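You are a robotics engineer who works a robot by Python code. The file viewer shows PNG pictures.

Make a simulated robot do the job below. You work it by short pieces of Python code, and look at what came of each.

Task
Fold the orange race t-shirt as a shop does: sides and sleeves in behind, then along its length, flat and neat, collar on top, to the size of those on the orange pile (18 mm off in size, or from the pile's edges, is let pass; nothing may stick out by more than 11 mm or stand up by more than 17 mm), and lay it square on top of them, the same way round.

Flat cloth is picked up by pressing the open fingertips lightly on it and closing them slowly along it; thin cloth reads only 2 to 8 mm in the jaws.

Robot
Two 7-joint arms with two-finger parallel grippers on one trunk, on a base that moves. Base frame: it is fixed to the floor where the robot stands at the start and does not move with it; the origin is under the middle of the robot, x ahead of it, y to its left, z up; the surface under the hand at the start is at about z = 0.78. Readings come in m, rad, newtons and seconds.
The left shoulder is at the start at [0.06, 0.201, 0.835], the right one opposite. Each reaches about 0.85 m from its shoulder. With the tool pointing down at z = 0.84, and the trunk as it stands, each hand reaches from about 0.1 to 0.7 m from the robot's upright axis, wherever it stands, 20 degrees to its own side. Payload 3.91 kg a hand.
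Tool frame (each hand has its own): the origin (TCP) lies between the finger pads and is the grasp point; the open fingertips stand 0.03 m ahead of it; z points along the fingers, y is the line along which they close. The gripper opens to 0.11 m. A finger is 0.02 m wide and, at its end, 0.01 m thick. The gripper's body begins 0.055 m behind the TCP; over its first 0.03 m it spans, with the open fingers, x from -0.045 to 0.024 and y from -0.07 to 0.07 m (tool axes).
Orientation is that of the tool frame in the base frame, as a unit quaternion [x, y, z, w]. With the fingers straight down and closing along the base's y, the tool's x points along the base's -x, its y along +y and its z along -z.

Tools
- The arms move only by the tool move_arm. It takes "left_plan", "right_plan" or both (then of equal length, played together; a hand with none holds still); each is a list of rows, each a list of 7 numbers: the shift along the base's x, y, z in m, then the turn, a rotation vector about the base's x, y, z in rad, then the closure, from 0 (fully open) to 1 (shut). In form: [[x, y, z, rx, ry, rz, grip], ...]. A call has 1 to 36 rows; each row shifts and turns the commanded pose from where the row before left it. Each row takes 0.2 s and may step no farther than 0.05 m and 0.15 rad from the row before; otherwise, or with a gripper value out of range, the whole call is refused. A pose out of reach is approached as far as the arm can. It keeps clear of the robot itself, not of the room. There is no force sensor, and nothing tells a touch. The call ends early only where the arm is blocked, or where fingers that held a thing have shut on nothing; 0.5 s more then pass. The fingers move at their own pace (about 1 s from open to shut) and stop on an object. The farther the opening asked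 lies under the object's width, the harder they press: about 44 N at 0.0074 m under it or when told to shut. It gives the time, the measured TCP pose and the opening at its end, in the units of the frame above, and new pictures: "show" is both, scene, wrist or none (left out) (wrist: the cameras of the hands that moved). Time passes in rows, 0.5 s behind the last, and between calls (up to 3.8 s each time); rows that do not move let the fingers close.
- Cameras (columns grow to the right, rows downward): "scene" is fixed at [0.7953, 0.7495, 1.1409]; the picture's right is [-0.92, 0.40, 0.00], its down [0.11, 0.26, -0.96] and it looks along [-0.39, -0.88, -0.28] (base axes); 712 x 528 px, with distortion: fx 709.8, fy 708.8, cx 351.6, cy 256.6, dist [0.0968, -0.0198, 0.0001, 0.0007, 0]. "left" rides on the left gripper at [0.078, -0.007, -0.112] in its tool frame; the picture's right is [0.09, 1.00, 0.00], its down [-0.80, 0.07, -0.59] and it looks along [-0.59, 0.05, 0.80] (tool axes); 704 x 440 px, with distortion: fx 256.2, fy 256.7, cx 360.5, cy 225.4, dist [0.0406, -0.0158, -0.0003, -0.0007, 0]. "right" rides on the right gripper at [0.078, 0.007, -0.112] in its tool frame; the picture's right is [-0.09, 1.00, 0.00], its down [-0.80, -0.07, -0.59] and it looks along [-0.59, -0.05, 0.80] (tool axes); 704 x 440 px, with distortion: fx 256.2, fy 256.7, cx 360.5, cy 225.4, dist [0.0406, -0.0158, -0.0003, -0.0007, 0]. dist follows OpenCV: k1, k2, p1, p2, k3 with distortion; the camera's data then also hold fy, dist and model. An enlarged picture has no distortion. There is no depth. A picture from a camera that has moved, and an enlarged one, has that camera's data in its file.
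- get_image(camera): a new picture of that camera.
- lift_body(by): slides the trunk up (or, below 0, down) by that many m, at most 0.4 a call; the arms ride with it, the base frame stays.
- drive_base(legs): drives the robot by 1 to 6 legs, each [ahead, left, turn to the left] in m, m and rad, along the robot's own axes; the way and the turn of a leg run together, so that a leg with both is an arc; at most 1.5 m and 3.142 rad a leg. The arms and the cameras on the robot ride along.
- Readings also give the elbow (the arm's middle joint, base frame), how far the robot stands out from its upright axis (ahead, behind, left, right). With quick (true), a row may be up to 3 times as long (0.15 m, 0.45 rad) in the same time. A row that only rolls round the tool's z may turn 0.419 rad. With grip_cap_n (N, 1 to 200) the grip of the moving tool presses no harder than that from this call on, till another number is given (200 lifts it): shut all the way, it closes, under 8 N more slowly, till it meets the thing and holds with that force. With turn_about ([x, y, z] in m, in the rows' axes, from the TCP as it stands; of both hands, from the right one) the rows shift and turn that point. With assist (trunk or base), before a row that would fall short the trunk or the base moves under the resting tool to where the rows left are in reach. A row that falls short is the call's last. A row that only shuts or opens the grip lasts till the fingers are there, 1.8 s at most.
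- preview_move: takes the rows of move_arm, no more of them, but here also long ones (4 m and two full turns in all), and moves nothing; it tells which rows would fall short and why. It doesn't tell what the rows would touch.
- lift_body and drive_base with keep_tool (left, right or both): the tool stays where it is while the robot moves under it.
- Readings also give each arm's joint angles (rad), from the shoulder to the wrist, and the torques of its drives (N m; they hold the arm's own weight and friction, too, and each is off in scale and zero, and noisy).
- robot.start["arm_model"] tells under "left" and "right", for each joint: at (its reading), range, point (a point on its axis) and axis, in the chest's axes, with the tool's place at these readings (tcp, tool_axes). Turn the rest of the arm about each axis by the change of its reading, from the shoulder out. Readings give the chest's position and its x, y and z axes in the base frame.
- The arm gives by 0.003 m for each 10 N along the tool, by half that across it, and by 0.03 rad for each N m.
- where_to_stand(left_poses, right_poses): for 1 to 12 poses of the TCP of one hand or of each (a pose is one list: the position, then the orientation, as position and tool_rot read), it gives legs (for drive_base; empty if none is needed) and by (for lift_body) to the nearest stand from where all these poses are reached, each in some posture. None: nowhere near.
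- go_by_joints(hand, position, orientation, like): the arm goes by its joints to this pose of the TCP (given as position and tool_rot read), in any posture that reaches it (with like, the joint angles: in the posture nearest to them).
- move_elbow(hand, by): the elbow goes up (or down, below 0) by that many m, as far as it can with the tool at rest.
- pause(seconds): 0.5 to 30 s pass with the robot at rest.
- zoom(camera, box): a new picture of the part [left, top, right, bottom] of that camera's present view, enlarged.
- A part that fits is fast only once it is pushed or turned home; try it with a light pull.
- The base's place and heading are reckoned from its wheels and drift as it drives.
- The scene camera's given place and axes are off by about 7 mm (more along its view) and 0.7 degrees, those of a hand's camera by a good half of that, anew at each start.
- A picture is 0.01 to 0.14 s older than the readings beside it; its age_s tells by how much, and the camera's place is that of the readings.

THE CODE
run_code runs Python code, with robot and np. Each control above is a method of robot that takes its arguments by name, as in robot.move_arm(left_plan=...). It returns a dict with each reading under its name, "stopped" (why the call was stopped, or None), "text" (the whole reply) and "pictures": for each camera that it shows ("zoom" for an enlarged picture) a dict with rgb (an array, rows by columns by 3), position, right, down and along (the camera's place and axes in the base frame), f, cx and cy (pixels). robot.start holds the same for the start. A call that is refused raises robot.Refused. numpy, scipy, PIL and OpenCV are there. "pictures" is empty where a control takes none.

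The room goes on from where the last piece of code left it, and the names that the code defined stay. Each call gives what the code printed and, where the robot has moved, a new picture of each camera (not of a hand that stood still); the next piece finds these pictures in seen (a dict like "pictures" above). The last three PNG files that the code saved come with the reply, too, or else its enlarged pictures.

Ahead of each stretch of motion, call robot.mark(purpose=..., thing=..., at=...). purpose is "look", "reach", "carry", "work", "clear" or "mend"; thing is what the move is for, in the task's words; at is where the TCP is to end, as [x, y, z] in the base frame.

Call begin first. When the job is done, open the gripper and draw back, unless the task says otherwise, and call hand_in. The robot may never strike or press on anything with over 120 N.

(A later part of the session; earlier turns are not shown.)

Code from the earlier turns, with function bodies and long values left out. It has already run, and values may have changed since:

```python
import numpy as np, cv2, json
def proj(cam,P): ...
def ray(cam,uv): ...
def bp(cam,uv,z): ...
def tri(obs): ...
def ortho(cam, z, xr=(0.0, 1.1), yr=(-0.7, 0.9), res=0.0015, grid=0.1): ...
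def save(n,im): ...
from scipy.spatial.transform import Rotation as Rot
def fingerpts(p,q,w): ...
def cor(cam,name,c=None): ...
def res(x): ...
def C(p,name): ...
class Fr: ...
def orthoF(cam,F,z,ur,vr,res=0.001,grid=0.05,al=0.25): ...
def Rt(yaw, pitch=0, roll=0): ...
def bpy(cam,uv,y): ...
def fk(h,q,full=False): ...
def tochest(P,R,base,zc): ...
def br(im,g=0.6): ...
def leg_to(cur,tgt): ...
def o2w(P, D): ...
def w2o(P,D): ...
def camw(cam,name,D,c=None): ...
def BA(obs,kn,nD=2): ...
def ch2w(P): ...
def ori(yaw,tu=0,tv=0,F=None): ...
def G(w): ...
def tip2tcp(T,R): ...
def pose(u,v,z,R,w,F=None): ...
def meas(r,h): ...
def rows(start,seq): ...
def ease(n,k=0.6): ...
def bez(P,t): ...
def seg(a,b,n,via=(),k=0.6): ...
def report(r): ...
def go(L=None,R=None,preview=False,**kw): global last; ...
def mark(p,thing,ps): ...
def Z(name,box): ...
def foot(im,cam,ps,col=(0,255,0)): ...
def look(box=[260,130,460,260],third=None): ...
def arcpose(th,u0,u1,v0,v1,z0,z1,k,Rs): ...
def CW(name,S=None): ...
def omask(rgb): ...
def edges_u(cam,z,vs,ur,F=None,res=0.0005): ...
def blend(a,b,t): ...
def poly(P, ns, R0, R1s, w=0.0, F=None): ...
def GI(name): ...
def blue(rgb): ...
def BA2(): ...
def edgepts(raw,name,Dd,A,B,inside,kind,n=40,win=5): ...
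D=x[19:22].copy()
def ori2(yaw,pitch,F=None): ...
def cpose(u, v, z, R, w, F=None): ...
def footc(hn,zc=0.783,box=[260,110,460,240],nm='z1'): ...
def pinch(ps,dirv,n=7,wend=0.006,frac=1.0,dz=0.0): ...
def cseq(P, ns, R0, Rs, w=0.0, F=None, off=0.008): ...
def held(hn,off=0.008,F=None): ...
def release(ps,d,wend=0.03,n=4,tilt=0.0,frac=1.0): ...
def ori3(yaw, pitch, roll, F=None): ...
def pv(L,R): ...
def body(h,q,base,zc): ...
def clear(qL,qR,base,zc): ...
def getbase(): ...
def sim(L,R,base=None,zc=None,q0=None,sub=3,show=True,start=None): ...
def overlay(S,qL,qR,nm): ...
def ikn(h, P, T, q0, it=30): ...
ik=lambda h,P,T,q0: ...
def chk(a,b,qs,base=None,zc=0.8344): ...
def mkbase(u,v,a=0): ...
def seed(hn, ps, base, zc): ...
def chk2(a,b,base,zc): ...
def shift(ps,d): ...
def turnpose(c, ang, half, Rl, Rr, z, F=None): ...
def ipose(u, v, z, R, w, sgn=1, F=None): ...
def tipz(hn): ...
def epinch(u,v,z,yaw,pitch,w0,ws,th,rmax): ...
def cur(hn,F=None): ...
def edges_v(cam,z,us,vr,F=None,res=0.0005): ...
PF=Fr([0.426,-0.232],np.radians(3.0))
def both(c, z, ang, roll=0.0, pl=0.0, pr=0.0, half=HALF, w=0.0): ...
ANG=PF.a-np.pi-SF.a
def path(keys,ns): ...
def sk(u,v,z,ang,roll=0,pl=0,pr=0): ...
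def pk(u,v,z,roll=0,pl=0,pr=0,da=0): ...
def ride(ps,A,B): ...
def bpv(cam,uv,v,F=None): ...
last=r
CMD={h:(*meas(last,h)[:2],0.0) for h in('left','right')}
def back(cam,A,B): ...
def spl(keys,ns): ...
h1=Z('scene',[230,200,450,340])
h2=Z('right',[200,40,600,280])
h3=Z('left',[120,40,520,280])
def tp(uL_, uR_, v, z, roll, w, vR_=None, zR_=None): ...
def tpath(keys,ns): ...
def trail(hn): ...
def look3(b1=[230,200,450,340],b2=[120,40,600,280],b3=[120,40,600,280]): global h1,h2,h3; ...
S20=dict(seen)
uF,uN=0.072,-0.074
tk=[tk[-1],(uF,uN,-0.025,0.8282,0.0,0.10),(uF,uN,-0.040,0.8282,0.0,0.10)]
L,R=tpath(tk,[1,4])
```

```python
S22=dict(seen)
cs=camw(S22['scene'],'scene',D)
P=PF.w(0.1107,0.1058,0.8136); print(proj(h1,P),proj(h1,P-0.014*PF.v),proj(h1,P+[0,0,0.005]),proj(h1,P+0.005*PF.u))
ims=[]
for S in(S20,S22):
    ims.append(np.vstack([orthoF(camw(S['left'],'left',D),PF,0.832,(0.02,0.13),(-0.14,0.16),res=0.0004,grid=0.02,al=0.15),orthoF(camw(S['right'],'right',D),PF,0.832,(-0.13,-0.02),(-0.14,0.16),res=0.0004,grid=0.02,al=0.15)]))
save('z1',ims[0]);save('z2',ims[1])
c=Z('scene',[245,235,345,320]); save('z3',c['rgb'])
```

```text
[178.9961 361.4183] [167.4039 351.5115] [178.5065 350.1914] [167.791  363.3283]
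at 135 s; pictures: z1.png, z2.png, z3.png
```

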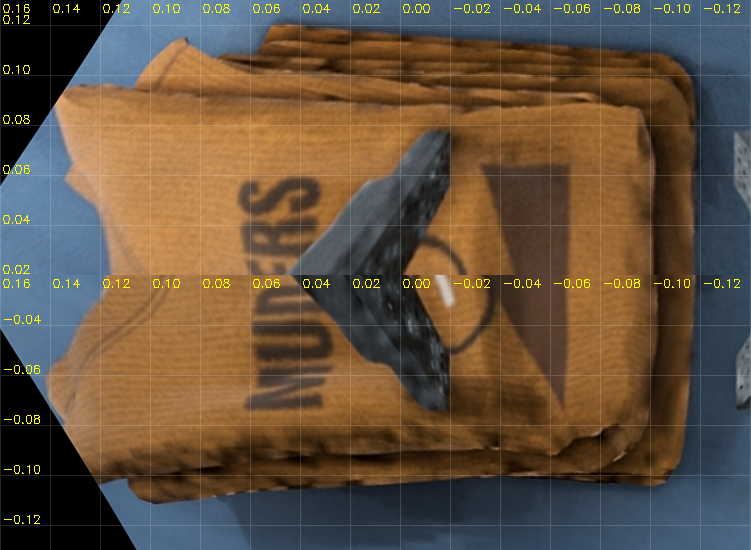

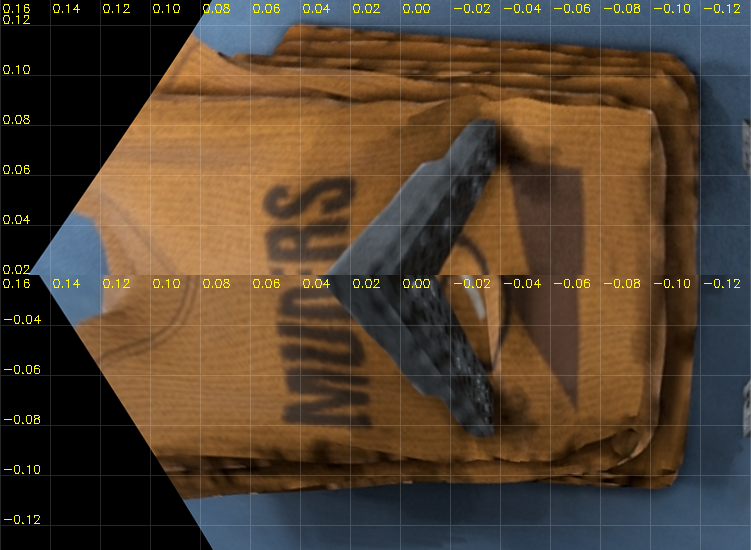

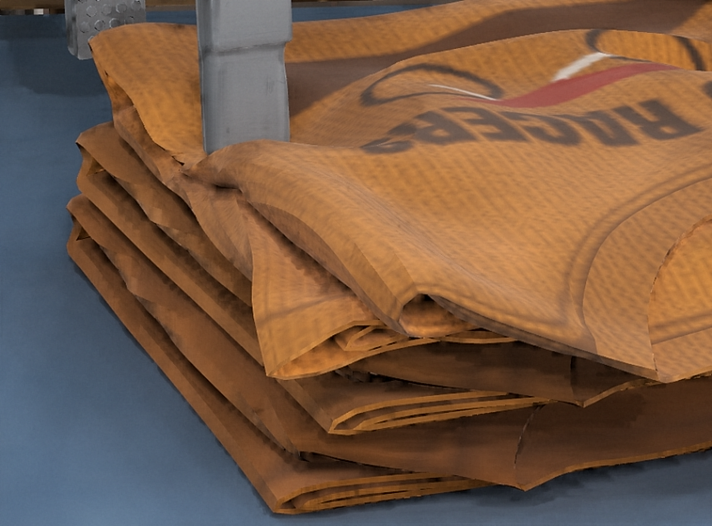

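```python
tk=[tk[-1],(uF,uN,-0.062,0.8284,0.0,0.10)]
L,R=tpath(tk,[6])
r=go(L,R); print(trail('left'),trail('right'))
look3(b2=[220,40,704,280],b3=[0,40,480,280])
```

```text
left_plan 6 max step 0.004 0.000
right_plan 6 max step 0.004 0.000
left tip [-0.0334 -0.2824  0.829 ] err [-0.0007  0.0018  0.0006] rot err 0.008 w 0.1007 q [-0.449, 1.201, -0.112, 1.361, -0.33, 0.754, -1.81] tau [-5.61, -16.7, 2.45, -4.5, 0.12, -0.84, 0.13]
right tip [-0.1661 -0.3409  0.8295] err [0.0004 0.0018 0.0011] rot err 0.008 w 0.1003 q [-0.349, 0.925, -0.18, 1.977, -0.538, 0.379, 0.082] tau [-4.09, -12.18, 0.09, -1.9, -0.28, 0.11, -0.06]
stopped None chest [0.0996, -0.0297, 1.1321] t 136.6
(array([ 0.072 , -0.0597,  0.8294]), array([ 0.0721, -0.1604,  0.8286])) (array([-0.0729, -0.0603,  0.8299]), array([-0.0729, -0.1606,  0.8291]))
at 137 s; pictures: scene, right, left, z1.png, z2.png, z3.png
```

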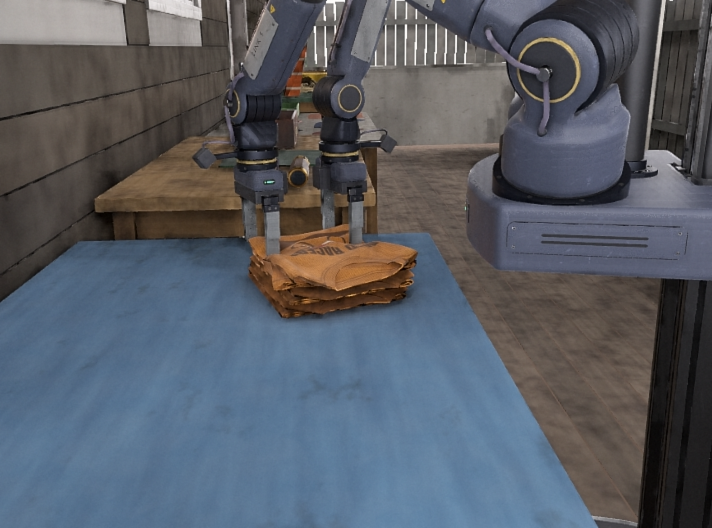

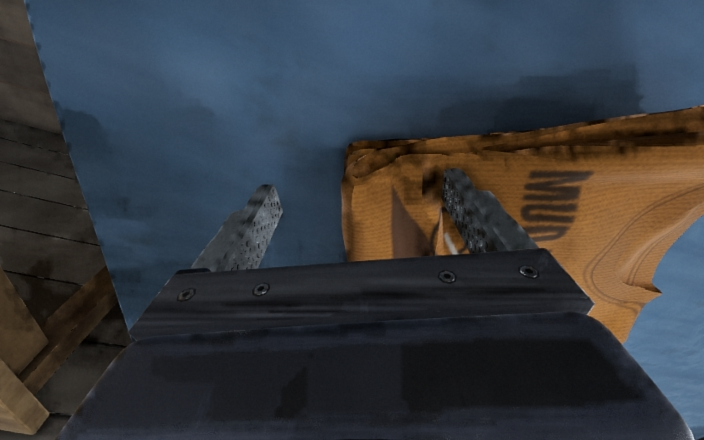

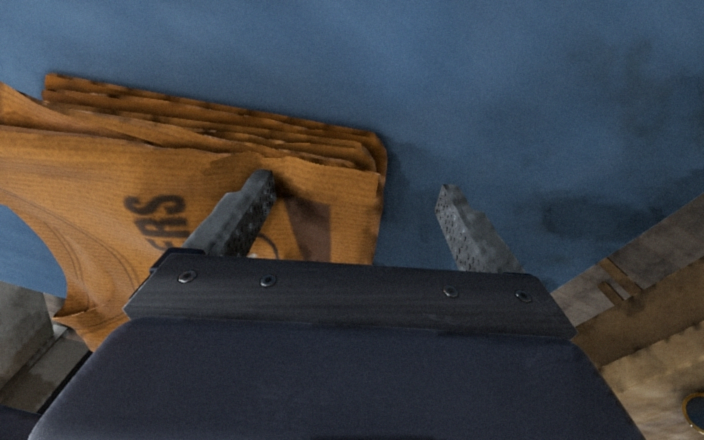

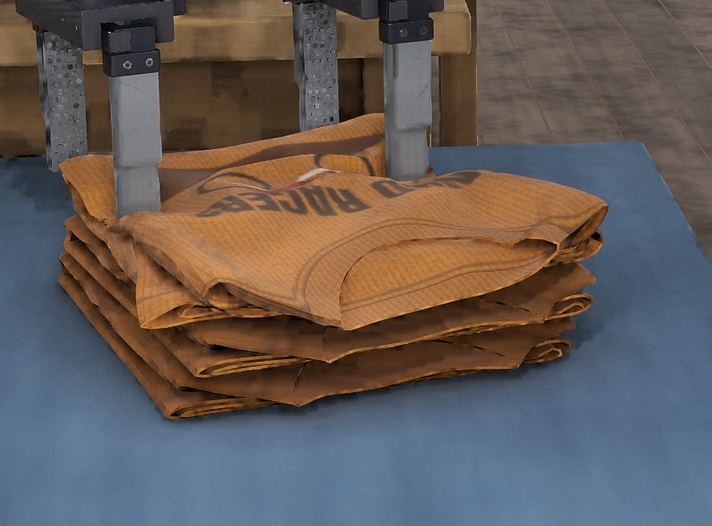

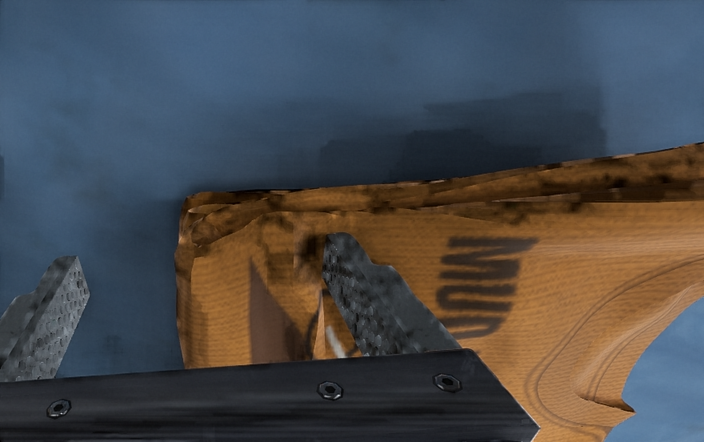

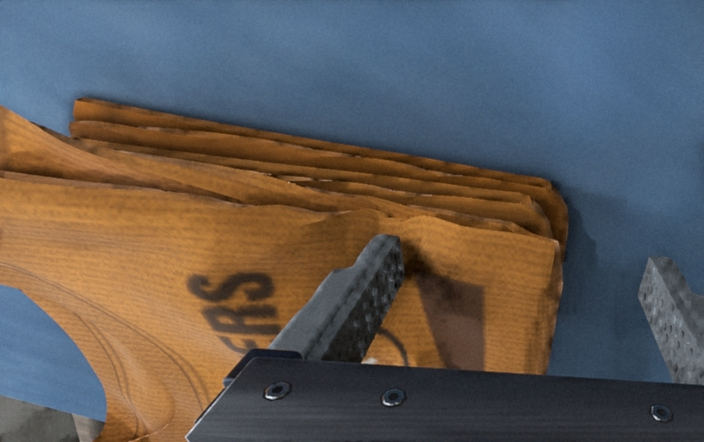

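```python
S23=dict(seen)
tk=[tk[-1],(uF,uN,-0.061,0.850,0.0,0.10),(0.085,-0.085,0.035,0.925,0.0,0.10)]
L,R=tpath(tk,[2,6]); print(pv(L,R))
mark('clear','orange race t-shirt on the pile',R[-1])
r=go(L,R)
def top(z=0.835,nm=('z2','z3'),bl=[200,60,520,260],br_=[200,60,520,260]):
    global h2,h3
    h2=Z('right',br_); h3=Z('left',bl)
    for c,n in((h2,nm[0]),(h3,nm[1])): save(n,orthoF(c,PF,z,(-0.135,0.135),(-0.16,0.16),res=0.0004,grid=0.02,al=0.15))
h1=Z('scene',[230,200,450,340]); save('z1',h1['rgb']); top()
```

```text
every row is in reach
left_plan 8 max step 0.030 0.000
right_plan 8 max step 0.030 0.000
left tip [-0.0598 -0.1903  0.9254] err [-0.0002 -0.0002  0.0004] rot err 0.003 w 0.1004 q [-0.419, 0.803, -0.136, 1.724, -0.346, 0.757, -1.885] tau [-4.79, -13.34, 1.99, -4.24, -0.02, -0.05, 0.13]
right tip [-0.2151 -0.2573  0.9249] err [ 0.0003  0.0009 -0.0001] rot err 0.004 w 0.1001 q [-0.648, 0.682, -0.108, 2.124, -0.435, 0.571, 0.284] tau [-3.68, -9.79, 1.44, -3.19, 0.0, 0.0, -0.05]
stopped None chest [0.0997, -0.0297, 1.1325] t 142.6
at 143 s; pictures: scene, right, left, z1.png, z2.png, z3.png
```

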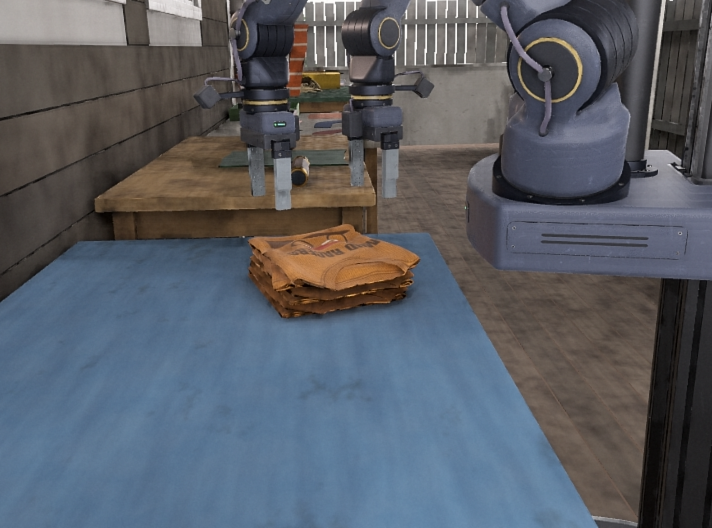

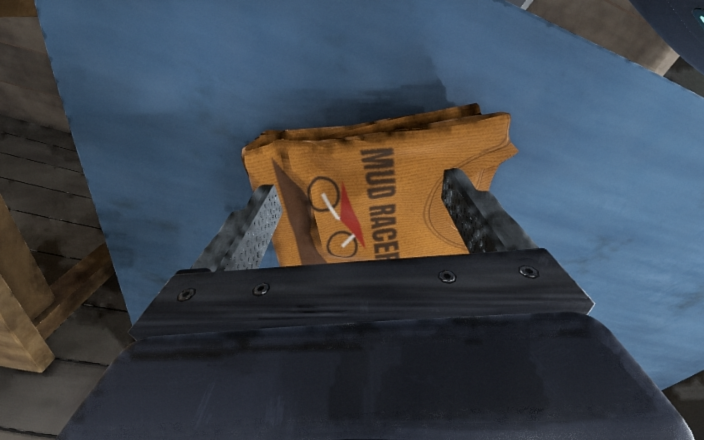

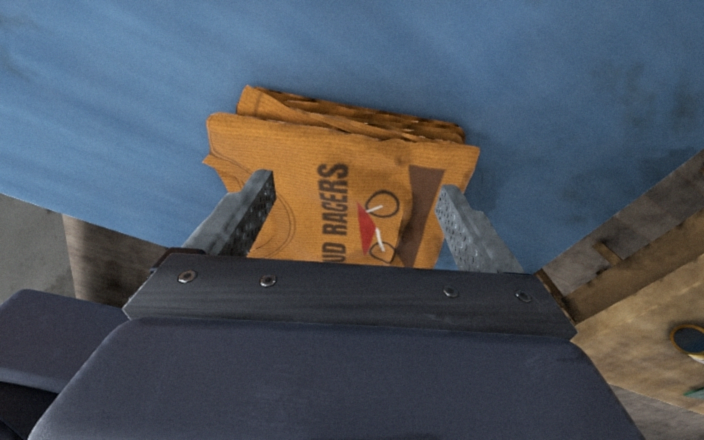

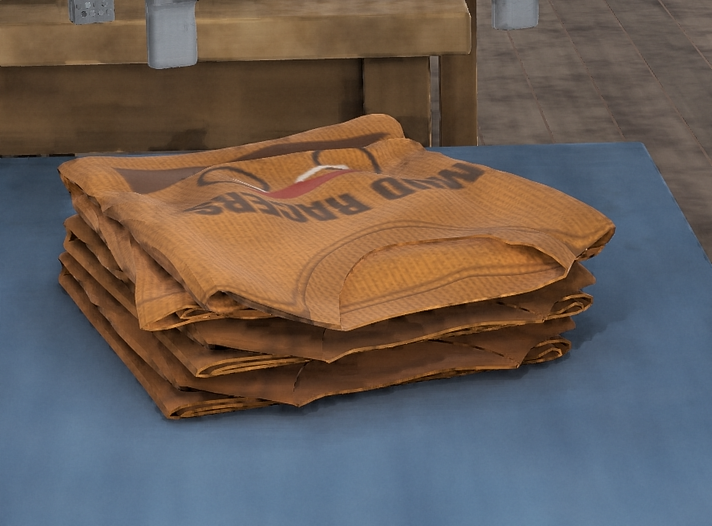

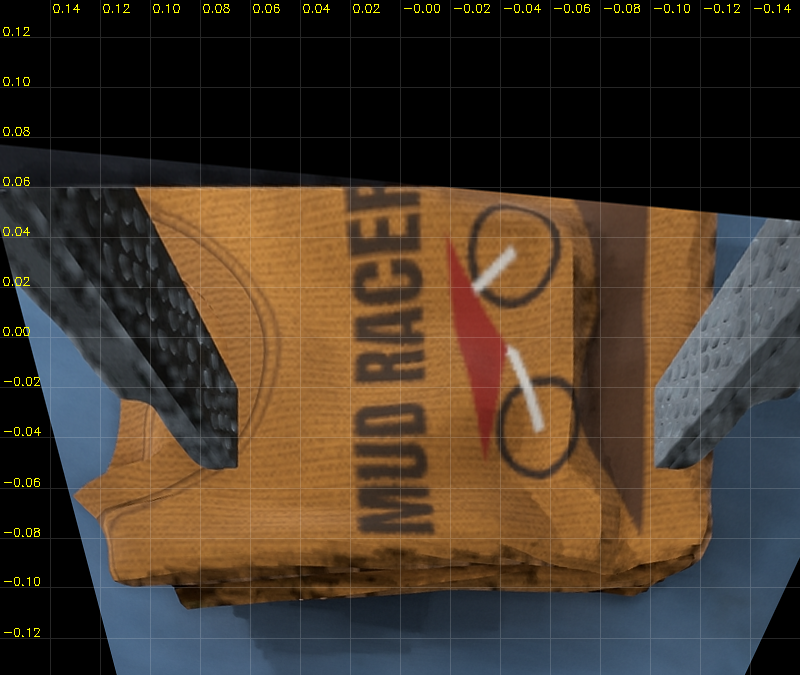

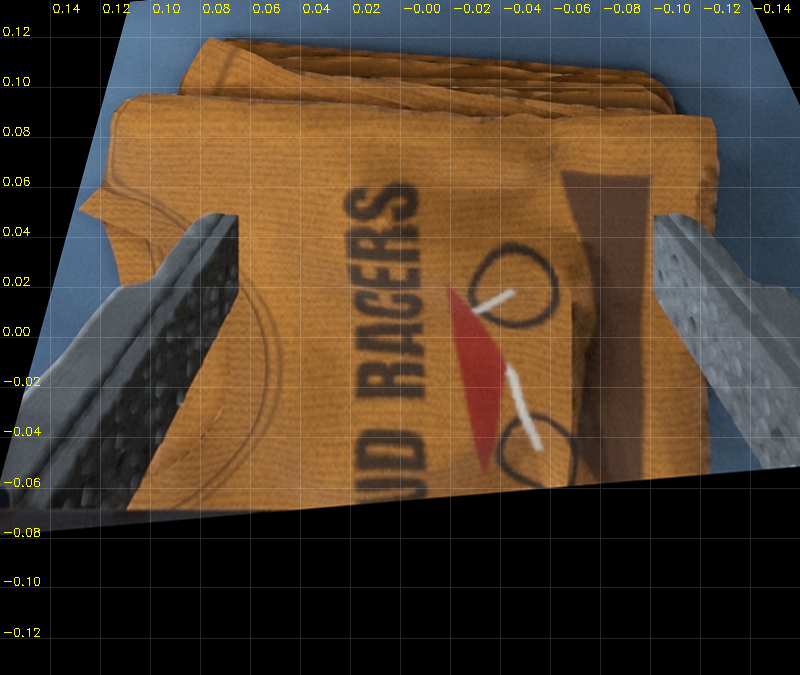

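```python
S24=dict(seen)
def o2px(c,px,z=0.835,ur=(-0.135,0.135),vr=(-0.16,0.16),res=0.0004): return proj(c,PF.w(ur[1]-px[1]*res,vr[1]-px[0]*res,z))
def T3(nm_,sc=None,r_=None,l_=None,z=0.835):
    o=[]
    if sc: o.append((h1,sc))
    if r_: o.append((h2,o2px(h2,r_,z)))
    if l_: o.append((h3,o2px(h3,l_,z)))
    p,e=tri(o); print(nm_,np.round(PF.l(p),4),[list(map(float,a)) for a in e]); return PF.l(p)
T3('collar far',(341,330),None,(79,209)); T3('collar near',(565,277),(73,497)); T3('shoulder far',(212,310),None,(115,103)); T3('shoulder near',(615,227),(113,580))
T3('hem far',(141,330),None,(210,38)); T3('fold far',(60,166),None,(714,119)); T3('fold near',(390,116),(709,545))
T3('red tip far',None,(447,237),(447,286)); T3('red tip near',None,(485,462),(484,473)); T3('white mid',None,(510,349),(508,367)); T3('wheel far hub',None,(514,250),(513,292)); T3('wheel near hub',None,(541,431),(540,448))
T3('neck seam',None,(279,345),(281,370)); T3('tri top edge',None,(645,340),(645,385)); T3('R',None,(389,375),(391,388))
```

```text
collar far [0.0477 0.1335 0.8261] [[1.1, -0.7], [0.3, -1.2]]
collar near [-0.0616  0.1321  0.832 ] [[2.4, 0.2], [-1.8, 2.2]]
shoulder far [0.0959 0.1124 0.8367] [[3.5, -1.7], [0.6, -4.4]]
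shoulder near [-0.0992  0.11    0.8438] [[0.5, -0.0], [-0.5, 0.6]]
hem far [0.1178 0.0809 0.8213] [[1.1, -0.4], [0.2, -1.4]]
fold far [ 0.0889 -0.122   0.842 ] [[-1.4, 0.3], [-0.9, 1.7]]
fold near [-0.0906 -0.114   0.8499] [[-4.7, -2.7], [2.9, -6.9]]
red tip far [ 0.0287 -0.0182  0.8482] [[-0.2, 0.0], [-0.2, -0.0]]
red tip near [-0.0513 -0.0335  0.8381] [[0.4, -0.1], [0.3, 0.0]]
white mid [-0.008  -0.0428  0.8401] [[0.7, -0.1], [0.7, 0.1]]
wheel far hub [ 0.0253 -0.0435  0.8464] [[0.2, -0.0], [0.3, 0.0]]
wheel near hub [-0.04   -0.0552  0.8398] [[0.4, -0.1], [0.3, 0.1]]
neck seam [-0.0078  0.0463  0.8419] [[-0.9, -0.1], [-0.9, 0.1]]
tri top edge [-0.0094 -0.0932  0.8472] [[-0.1, 0.0], [-0.1, -0.0]]
R [-0.0173  0.0038  0.8387] [[-0.9, 0.0], [-0.8, -0.0]]
at 143 s; pictures: none, as the robot has not moved
```

```python
j1=Z('scene',[250,255,330,315]); save('z1',br(j1['rgb'],0.8))
j2=Z('left',[195,70,345,160]); save('z2',br(j2['rgb'],0.8))
j3=Z('scene',[365,240,430,290]); save('z3',br(j3['rgb'],0.8))
```

```text
at 143 s; pictures: z1.png, z2.png, z3.png
```

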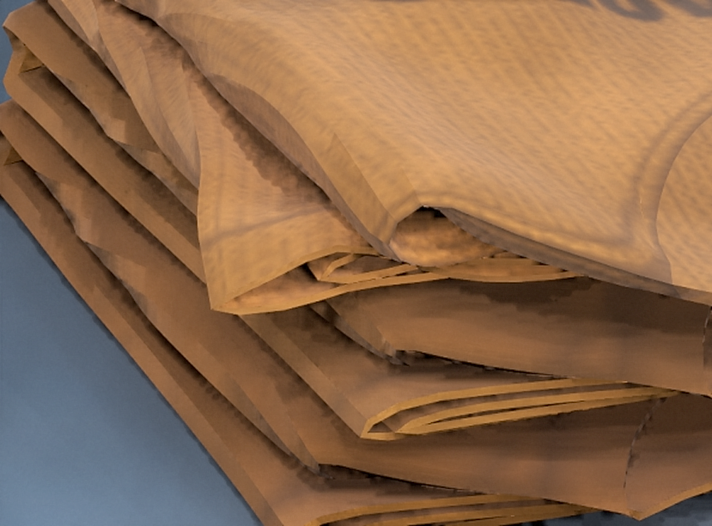

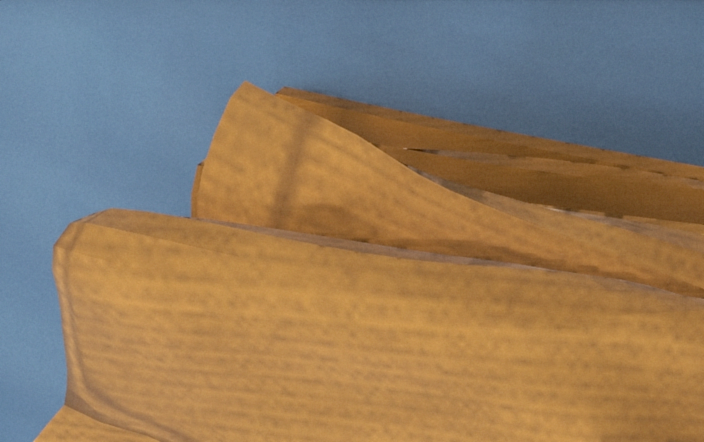

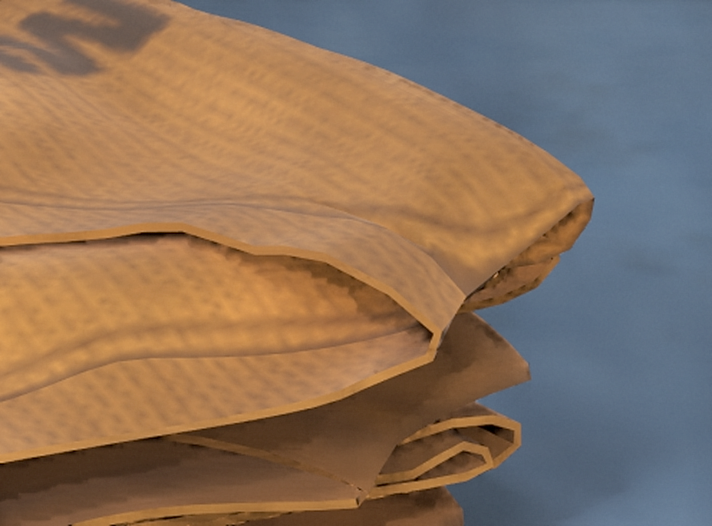

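```python
h1=Z('scene',[230,200,450,340]); save('z1',h1['rgb']); top(0.835)
```

```text
at 143 s; pictures: z1.png, z2.png, z3.png
```

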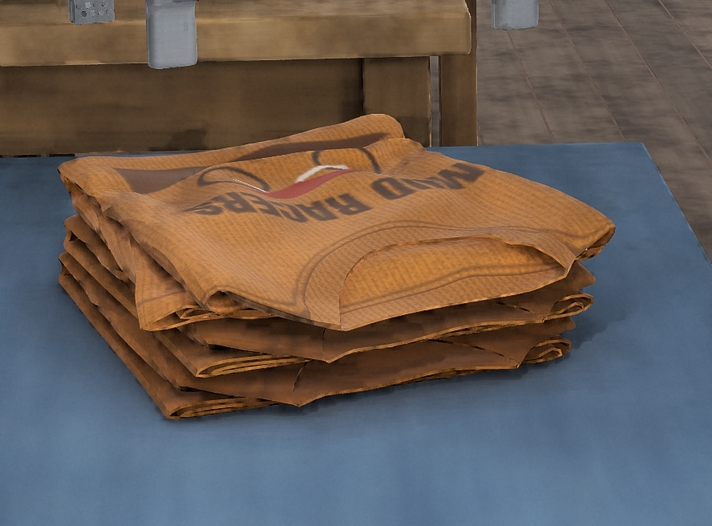

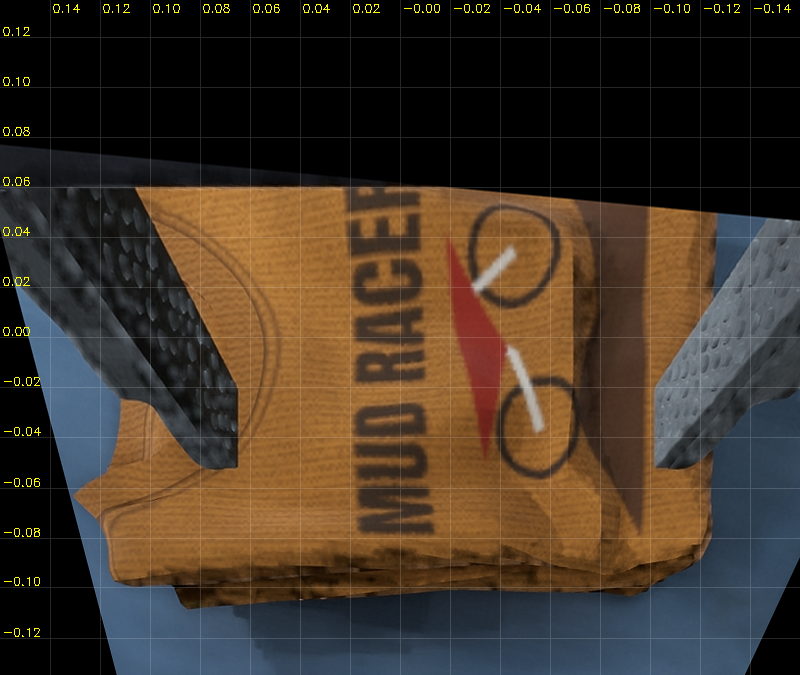

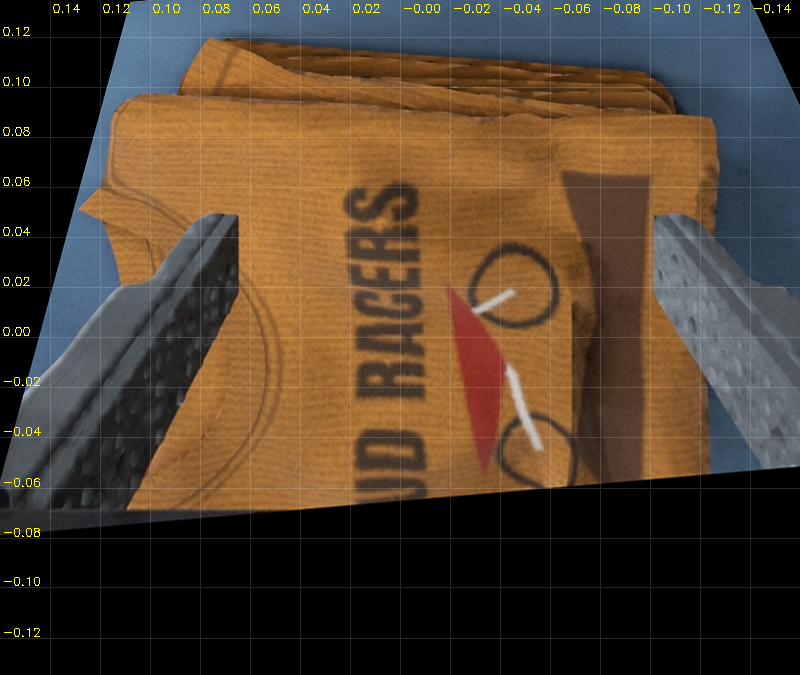

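```python
a=Z('scene',[240,230,350,312]); save('z1',a['rgb'])
b=Z('scene',[330,222,440,304]); save('z2',b['rgb'])
c=GI('left'); d=GI('right'); save('z3',np.vstack([c['rgb'],d['rgb']]))
```

```text
at 143 s; pictures: z1.png, z2.png, z3.png
```

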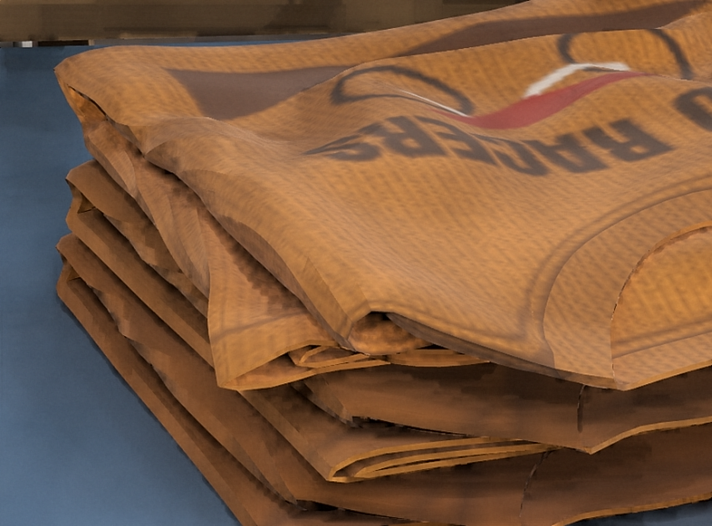

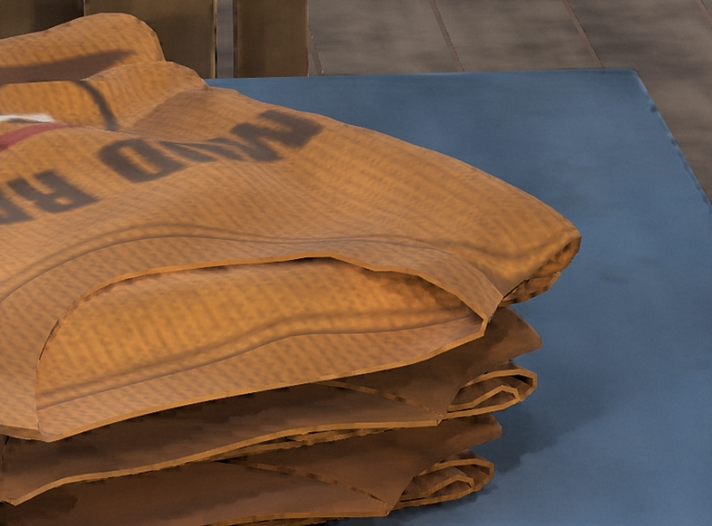

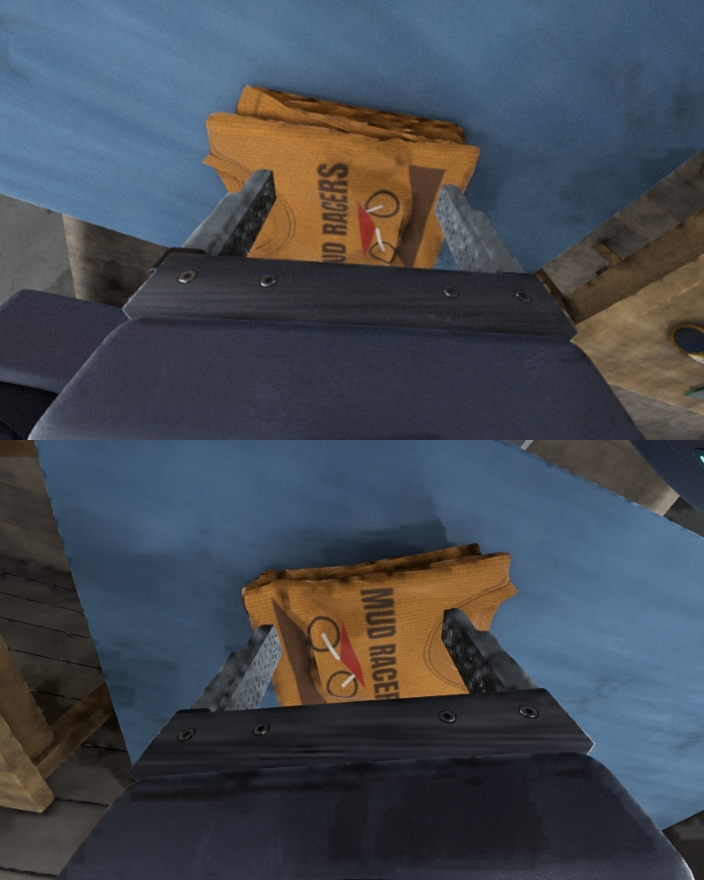

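```python
hl=Z('left',[200,70,320,145]); hr=Z('right',[410,85,530,160])
def gam(im,g=0.6): return (255*(im/255.)**g).astype(np.uint8)
save('z1',gam(hl['rgb'],0.8)); save('z2',gam(hr['rgb']))
hr2=Z('right',[230,90,530,200]); save('z3',gam(hr2['rgb']))
print(hl['rgb'].shape,PF.l(hl['position']),PF.l(hr['position']),PF.l(h1['position']))
b=getbase(); print(b, PF.l(np.array([b[0],b[1],0])))
for k in last: 
    if k not in('text','pictures'): print(k,last[k])
```

```text
(442, 704, 3) [ 0.1612 -0.0096  1.0649] [-0.1608 -0.0065  1.0666] [0.4197 0.9684 1.1418]
[np.float64(0.0940659553387335), np.float64(-0.032696214442919556), np.float64(-0.6153729415384094)] [-0.321   0.2164  0.    ]
stopped None
time_s 142.6
left_position [0.5187, -0.2363, 0.9554]
left_tool_rot [1.0, 0.031, 0.0, 0.001]
left_width 0.1004
left_joint angles [-0.419, 0.803, -0.136, 1.724, -0.346, 0.757, -1.885]
left_joint torques [-4.79, -13.34, 1.99, -4.24, -0.02, -0.05, 0.13]
left_elbow [0.437, -0.034, 1.387]
right_position [0.3499, -0.2457, 0.9549]
right_tool_rot [-0.029, 1.0, -0.001, -0.001]
right_width 0.1001
right_joint angles [-0.648, 0.682, -0.108, 2.124, -0.435, 0.571, 0.284]
right_joint torques [-3.68, -9.79, 1.44, -3.19, 0.0, 0.0, -0.05]
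right_elbow [0.189, -0.3, 1.423]
left joints allow a turn about the tool's z of [1.571, -4.712]
right joints allow a turn about the tool's z of [4.014, -3.84]
trunk travel left (down, up) [-0.577, 0.013]
robot x, y, heading [0.0915, -0.0289, -0.605]
stands out [0.55, 0.29, 0.29, 0.3]
chest position [0.0997, -0.0297, 1.1325]
chest axes [[0.8211, -0.5708, -0.002], [0.5708, 0.8211, -0.0001], [0.0017, -0.0011, 1.0]]
at 143 s; pictures: z1.png, z2.png, z3.png
```

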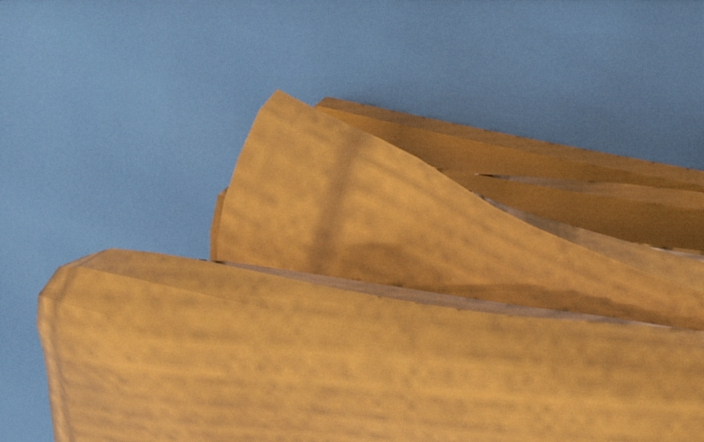

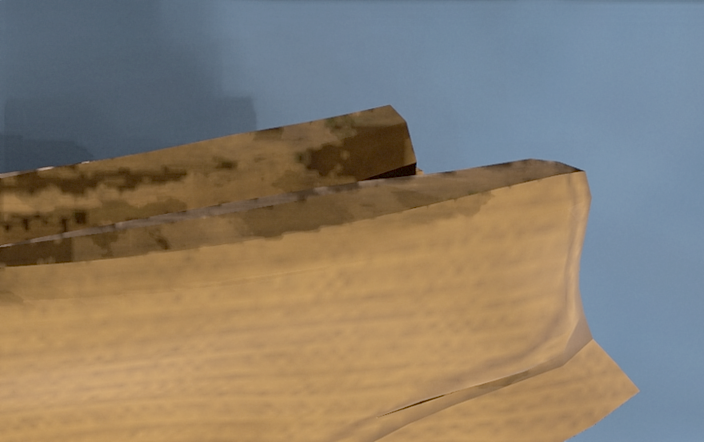

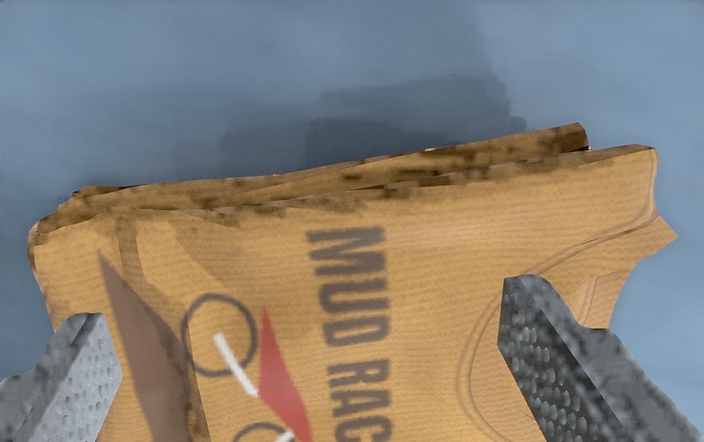

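```python
RL=CMD['left'][1]; RR=CMD['right'][1]
aL=pose(0.142,0.074,0.87,RL,0.06,PF); aR=pose(-0.135,0.085,0.87,RR,0.06,PF)
L=seg(CMD['left'],aL,6,via=[PF.w(0.13,0.055,0.925)]); R=seg(CMD['right'],aR,6,via=[PF.w(-0.125,0.06,0.925)])
print(pv(L,R)); q,wst=sim(L,R,show=True); print(wst)
```

```text
right hand would fall short: row 5, 6 (row 5: the arm would meet the robot's body; short by 0.004 m and 0.0 rad; the last pose is in reach with the trunk moved by -0.1 m; with assist the robot looks for a place from which the rows are in reach)
1 clr 0.066 5-5 err 0.000 0.000 [-0.38  0.79 -0.14  1.75 -0.35  0.75 -1.92] [-0.69  0.68 -0.11  2.16 -0.43  0.55  0.33]
2 clr 0.087 5-5 err 0.000 0.000 [-0.33  0.76 -0.15  1.78 -0.36  0.72 -1.96] [-0.76  0.7  -0.11  2.2  -0.43  0.51  0.4 ]
3 clr 0.112 5-5 err 0.000 0.000 [-0.28  0.75 -0.16  1.81 -0.38  0.68 -2.01] [-0.84  0.73 -0.11  2.24 -0.42  0.45  0.48]
4 clr 0.136 5-5 err 0.000 0.000 [-0.23  0.76 -0.17  1.83 -0.39  0.64 -2.04] [-0.91  0.79 -0.12  2.26 -0.42  0.38  0.55]
5 clr 0.141 0-3 err 0.000 0.000 [-0.2   0.78 -0.18  1.84 -0.4   0.6  -2.06] [-0.96  0.85 -0.14  2.27 -0.41  0.31  0.6 ]
6 clr 0.139 0-3 err 0.000 0.000 [-0.18  0.8  -0.19  1.84 -0.41  0.57 -2.07] [-0.98  0.9  -0.15  2.28 -0.41  0.27  0.62]
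0.06603734168950069
at 143 s; pictures: scene
```

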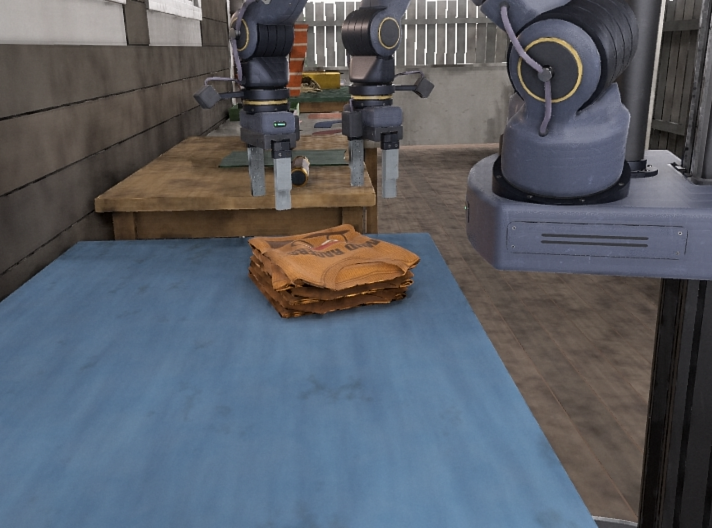

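```python
hs=Z('scene',[385,245,430,305]); save('z1',gam(hs['rgb'],0.7))
hr3=Z('right',[330,90,450,150]); save('z2',gam(hr3['rgb'],0.5))
hr4=Z('right',[235,105,355,180]); save('z3',gam(hr4['rgb'],0.5))
cams=[k for k,v in globals().items() if isinstance(v,dict) and 'rgb' in v]
for k in cams:
    v=globals()[k]; print(k,v['rgb'].shape,np.round(PF.l(v['position']),3),round(v['f']))
```

```text
z1 (526, 712, 3) [0.42  0.961 1.141] 2532
z2 (442, 704, 3) [-0.127  0.168  1.13 ] 604
z3 (442, 704, 3) [-0.127  0.168  1.13 ] 675
z4 (442, 704, 3) [-0.021  0.592  1.137] 502
z5 (442, 704, 3) [-0.021  0.592  1.137] 814
z6 (442, 704, 3) [-0.127  0.168  1.13 ] 947
sc (528, 712, 3) [0.42  0.961 1.141] 710
za (526, 712, 3) [0.42  0.961 1.141] 2097
zb (526, 712, 3) [0.42  0.961 1.141] 2497
zd (526, 712, 3) [0.42  0.961 1.141] 3751
ze (442, 704, 3) [-0.021  0.592  1.137] 1138
zf (442, 704, 3) [-0.127  0.168  1.13 ] 1154
zg (526, 712, 3) [0.42  0.961 1.141] 1150
g (526, 712, 3) [0.419 0.968 1.142] 1150
d (440, 704, 3) [-0.161 -0.007  1.067] 256
zh (526, 712, 3) [0.42  0.961 1.141] 1883
zi (442, 704, 3) [-0.021  0.592  1.137] 590
zj (442, 704, 3) [-0.127  0.168  1.13 ] 573
h (526, 712, 3) [0.42  0.969 1.142] 1883
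c (440, 704, 3) [ 0.161 -0.01   1.065] 256
y1 (526, 712, 3) [0.42  0.961 1.141] 1572
y2 (442, 704, 3) [0.032 0.364 1.13 ] 478
y3 (442, 704, 3) [0.032 0.364 1.13 ] 712
y4 (442, 704, 3) [0.276 0.727 1.137] 473
y5 (526, 712, 3) [0.42  0.961 1.141] 2013
h1 (526, 712, 3) [0.42  0.968 1.142] 2302
x1 (442, 704, 3) [0.16  0.415 0.919] 879
x2 (442, 704, 3) [0.439 0.29  0.922] 879
x3 (526, 712, 3) [0.42  0.968 1.142] 1721
cl (440, 704, 3) [0.2   0.145 1.207] 256
w1 (442, 704, 3) [0.193 0.08  1.001] 1137
w2 (442, 704, 3) [0.461 0.521 1.005] 480
w3 (442, 704, 3) [0.461 0.521 1.005] 480
w4 (442, 704, 3) [0.193 0.08  1.001] 1436
a (526, 712, 3) [0.42  0.968 1.142] 4549
cs (528, 712, 3) [0.42  0.968 1.142] 710
cr (440, 704, 3) [-0.105  0.146  1.21 ] 256
e1 (442, 704, 3) [0.197 0.54  1.022] 1039
e2 (526, 712, 3) [0.42  0.968 1.142] 4278
e3 (442, 704, 3) [0.139 0.108 1.009] 728
e4 (526, 712, 3) [0.42  0.968 1.142] 4987
hc (526, 712, 3) [0.42  0.968 1.142] 806
f1 (442, 704, 3) [0.17  0.493 1.019] 762
f2 (442, 704, 3) [0.452 0.356 1.037] 760
f3 (442, 704, 3) [0.17  0.493 1.019] 933
zl (442, 704, 3) [0.2   0.146 1.207] 603
zr (442, 704, 3) [-0.105  0.146  1.21 ] 578
zs (526, 712, 3) [0.42  0.968 1.142] 1389
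g1 (526, 712, 3) [0.42  0.968 1.142] 2665
g2 (442, 704, 3) [0.2   0.146 1.207] 958
g3 (442, 704, 3) [-0.105  0.146  1.21 ] 885
c15b (528, 712, 3) [0.36  0.505 1.142] 710
h2 (442, 704, 3) [-0.161 -0.007  1.067] 571
h3 (442, 704, 3) [ 0.161 -0.01   1.065] 571
j1 (526, 712, 3) [0.42  0.968 1.142] 6218
j2 (442, 704, 3) [ 0.161 -0.01   1.065] 1223
j3 (526, 712, 3) [0.42  0.968 1.142] 7459
hl (442, 704, 3) [ 0.161 -0.01   1.065] 1526
hr (442, 704, 3) [-0.161 -0.007  1.067] 1524
hr2 (442, 704, 3) [-0.161 -0.007  1.067] 608
hs (526, 712, 3) [0.42  0.968 1.142] 6218
hr3 (442, 704, 3) [-0.161 -0.007  1.067] 1512
hr4 (442, 704, 3) [-0.161 -0.007  1.067] 1519
at 143 s; pictures: z1.png, z2.png, z3.png
```

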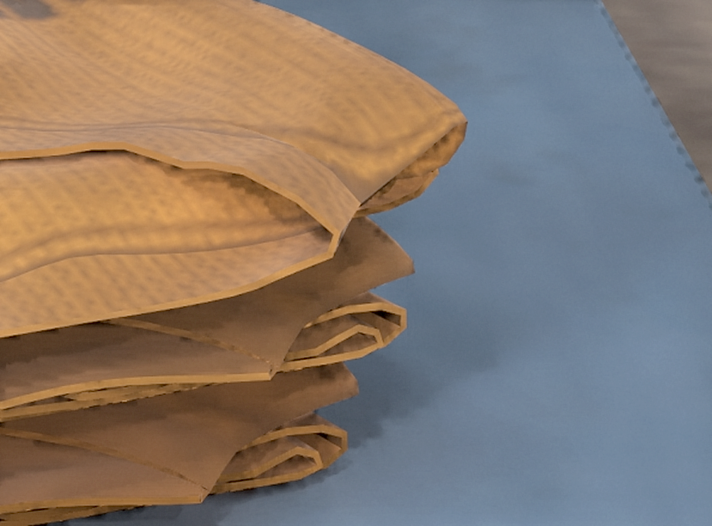

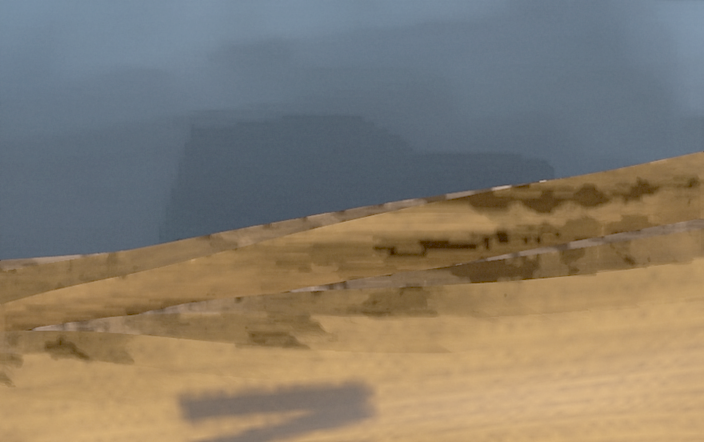

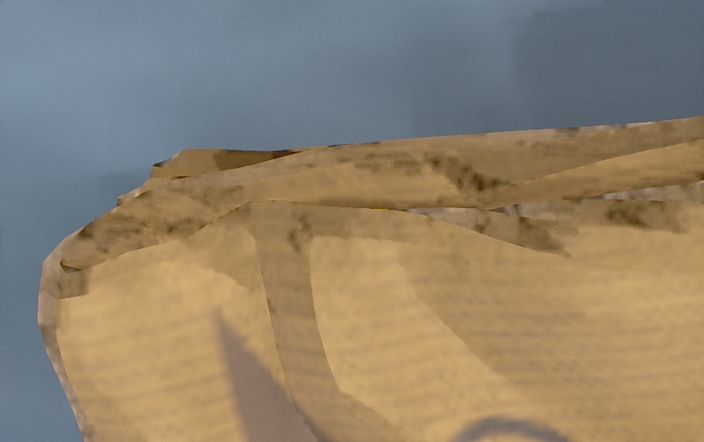

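```python
def t2(nm,o):
    p,e=tri(o); print(nm,np.round(PF.l(p),4),[list(map(float,a)) for a in e]); return PF.l(p)
t2('near hem a',[(hs,(438,172)),(hr,(391,105))])
t2('near hem b',[(hs,(438,172)),(hr,(406,120))])
t2('near hem c',[(hs,(430,185)),(hr,(391,105))])
t2('near shoulder',[(hs,(467,122)),(hr,(584,170))])
t2('near shoulder2',[(hs,(467,122)),(hr,(540,159))])
t2('pile hem near top',[(hs,(406,318)),(hr,(391,105))])
t2('pile hem near low',[(hs,(347,440)),(hr,(391,105))])
t2('far tip',[(a,(220,388)),(hl,(277,90))])
for z in (0.822,0.826,0.83): print(z,np.round(PF.l(bp(hr,np.array([[391,105],[406,120],[415,170],[200,143],[0,178]]),z)),4))
```

```text
near hem a [-0.1068  0.0883  0.8281] [[0.5, 0.0], [-0.4, 0.6]]
near hem b [-0.105   0.0906  0.829 ] [[-1.4, -0.0], [1.1, -1.6]]
near hem c [-0.1057  0.0888  0.826 ] [[4.5, 0.0], [-3.5, 5.1]]
near shoulder [-0.0994  0.11    0.8438] [[0.9, -0.0], [-0.8, 1.1]]
near shoulder2 [-0.1016  0.1049  0.8421] [[-3.6, 0.0], [3.2, -4.2]]
pile hem near top [-0.0992  0.0961  0.8051] [[16.3, 0.1], [-11.6, 17.2]]
pile hem near low [-0.0906  0.1012  0.786 ] [[45.7, 0.4], [-29.6, 44.4]]
far tip [0.1179 0.0807 0.8213] [[1.1, -0.4], [0.3, -1.9]]
0.822 [[-0.1055  0.0908  0.822 ]
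 [-0.1032  0.0934  0.822 ]
 [-0.0959  0.096   0.822 ]
 [-0.1027  0.0631  0.822 ]
 [-0.1005  0.0333  0.822 ]]
0.826 [[-0.1064  0.0892  0.826 ]
 [-0.1041  0.0917  0.826 ]
 [-0.0969  0.0943  0.826 ]
 [-0.1037  0.062   0.826 ]
 [-0.1015  0.0327  0.826 ]]
0.83 [[-0.1073  0.0876  0.83  ]
 [-0.105   0.0901  0.83  ]
 [-0.098   0.0926  0.83  ]
 [-0.1046  0.0608  0.83  ]
 [-0.1025  0.032   0.83  ]]
at 143 s; pictures: none, as the robot has not moved
```

```python
Rz=Rot.from_euler('z',ANG)
def oL(roll=0,pitch=0,yaw=0): return Rz*ori3(yaw,pitch,roll)
def oR(roll=0,pitch=0,yaw=0): return Rz*ori3(np.pi+yaw,pitch,roll)
print((oL()*RL.inv()).magnitude(),(oR()*RR.inv()).magnitude(), np.round(oR(-0.5).apply([0,0,1]),3), np.round(oR(0.5).apply([0,0,1]),3))
for roll in (0.3,0.45,0.6):
  for v in (0.08,0.065):
    aR=pose(-0.125,v,0.85,oR(roll),0.0,PF); bR=pose(-0.122,v,0.824,oR(roll),0.0,PF)
    R=seg(CMD['right'],aR,7,via=[PF.w(-0.12,v-0.03,0.91)])+seg(aR,bR,2)
    print(roll,v,pv(None,R)[:200])
```

```text
0.0 0.0 [-0.025  0.479 -0.878] [ 0.025 -0.479 -0.878]
0.3 0.08 right hand would fall short: row 6, 7, 8, 9 (row 6: the arm would meet the robot's body; short by 0.02 m and 0.035 rad; the last pose is in reach with the trunk moved by -0.15 m; with assist the robot
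0.3 0.065 right hand would fall short: row 6, 7, 8, 9 (row 6: the arm would meet the robot's body; short by 0.007 m and 0.017 rad; the last pose is in reach with the trunk moved by -0.1 m; with assist the robot
0.45 0.08 right hand would fall short: row 5, 6, 7, 8, 9 (row 5: the arm would meet the robot's body; short by 0.009 m and 0.035 rad; the last pose is in reach with the trunk moved by -0.15 m; with assist the r
0.45 0.065 right hand would fall short: row 6, 7, 8, 9 (row 6: the arm would meet the robot's body; short by 0.02 m and 0.07 rad; the last pose is in reach with the trunk moved by -0.1 m; with assist the robot l
0.6 0.08 right hand would fall short: row 5, 6, 7, 8, 9 (row 5: the arm would meet the robot's body; short by 0.017 m and 0.07 rad; the last pose is in reach with the trunk moved by -0.15 m; with assist the ro
0.6 0.065 right hand would fall short: row 5, 6, 7, 8, 9 (row 5: the arm would meet the robot's body; short by 0.009 m and 0.035 rad; the last pose is in reach with the trunk moved by -0.15 m; with assist the r
at 143 s; pictures: scene
```

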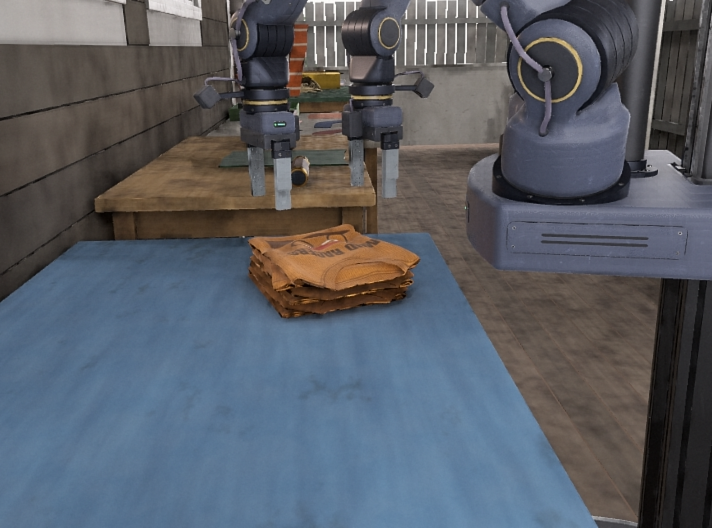

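```python
for roll in (-0.25,-0.35,-0.45,-0.6):
  for v in (0.083,0.07):
    aR=pose(-0.125,v,0.85,oR(roll),0.0,PF); bR=pose(-0.122,v,0.824,oR(roll),0.0,PF)
    R=seg(CMD['right'],aR,7,via=[PF.w(-0.12,v-0.03,0.91)])+seg(aR,bR,2)
    print(roll,v,pv(None,R)[:160])
```

```text
-0.25 0.083 right hand would fall short: row 9 (row 9: the arm would meet the robot's body; short by 0.007 m and 0.0 rad; the last pose is in reach with the trunk moved by 
-0.25 0.07 every row is in reach
-0.35 0.083 every row is in reach
-0.35 0.07 every row is in reach
-0.45 0.083 every row is in reach
-0.45 0.07 every row is in reach
-0.6 0.083 every row is in reach
-0.6 0.07 every row is in reach
at 143 s; pictures: scene
```

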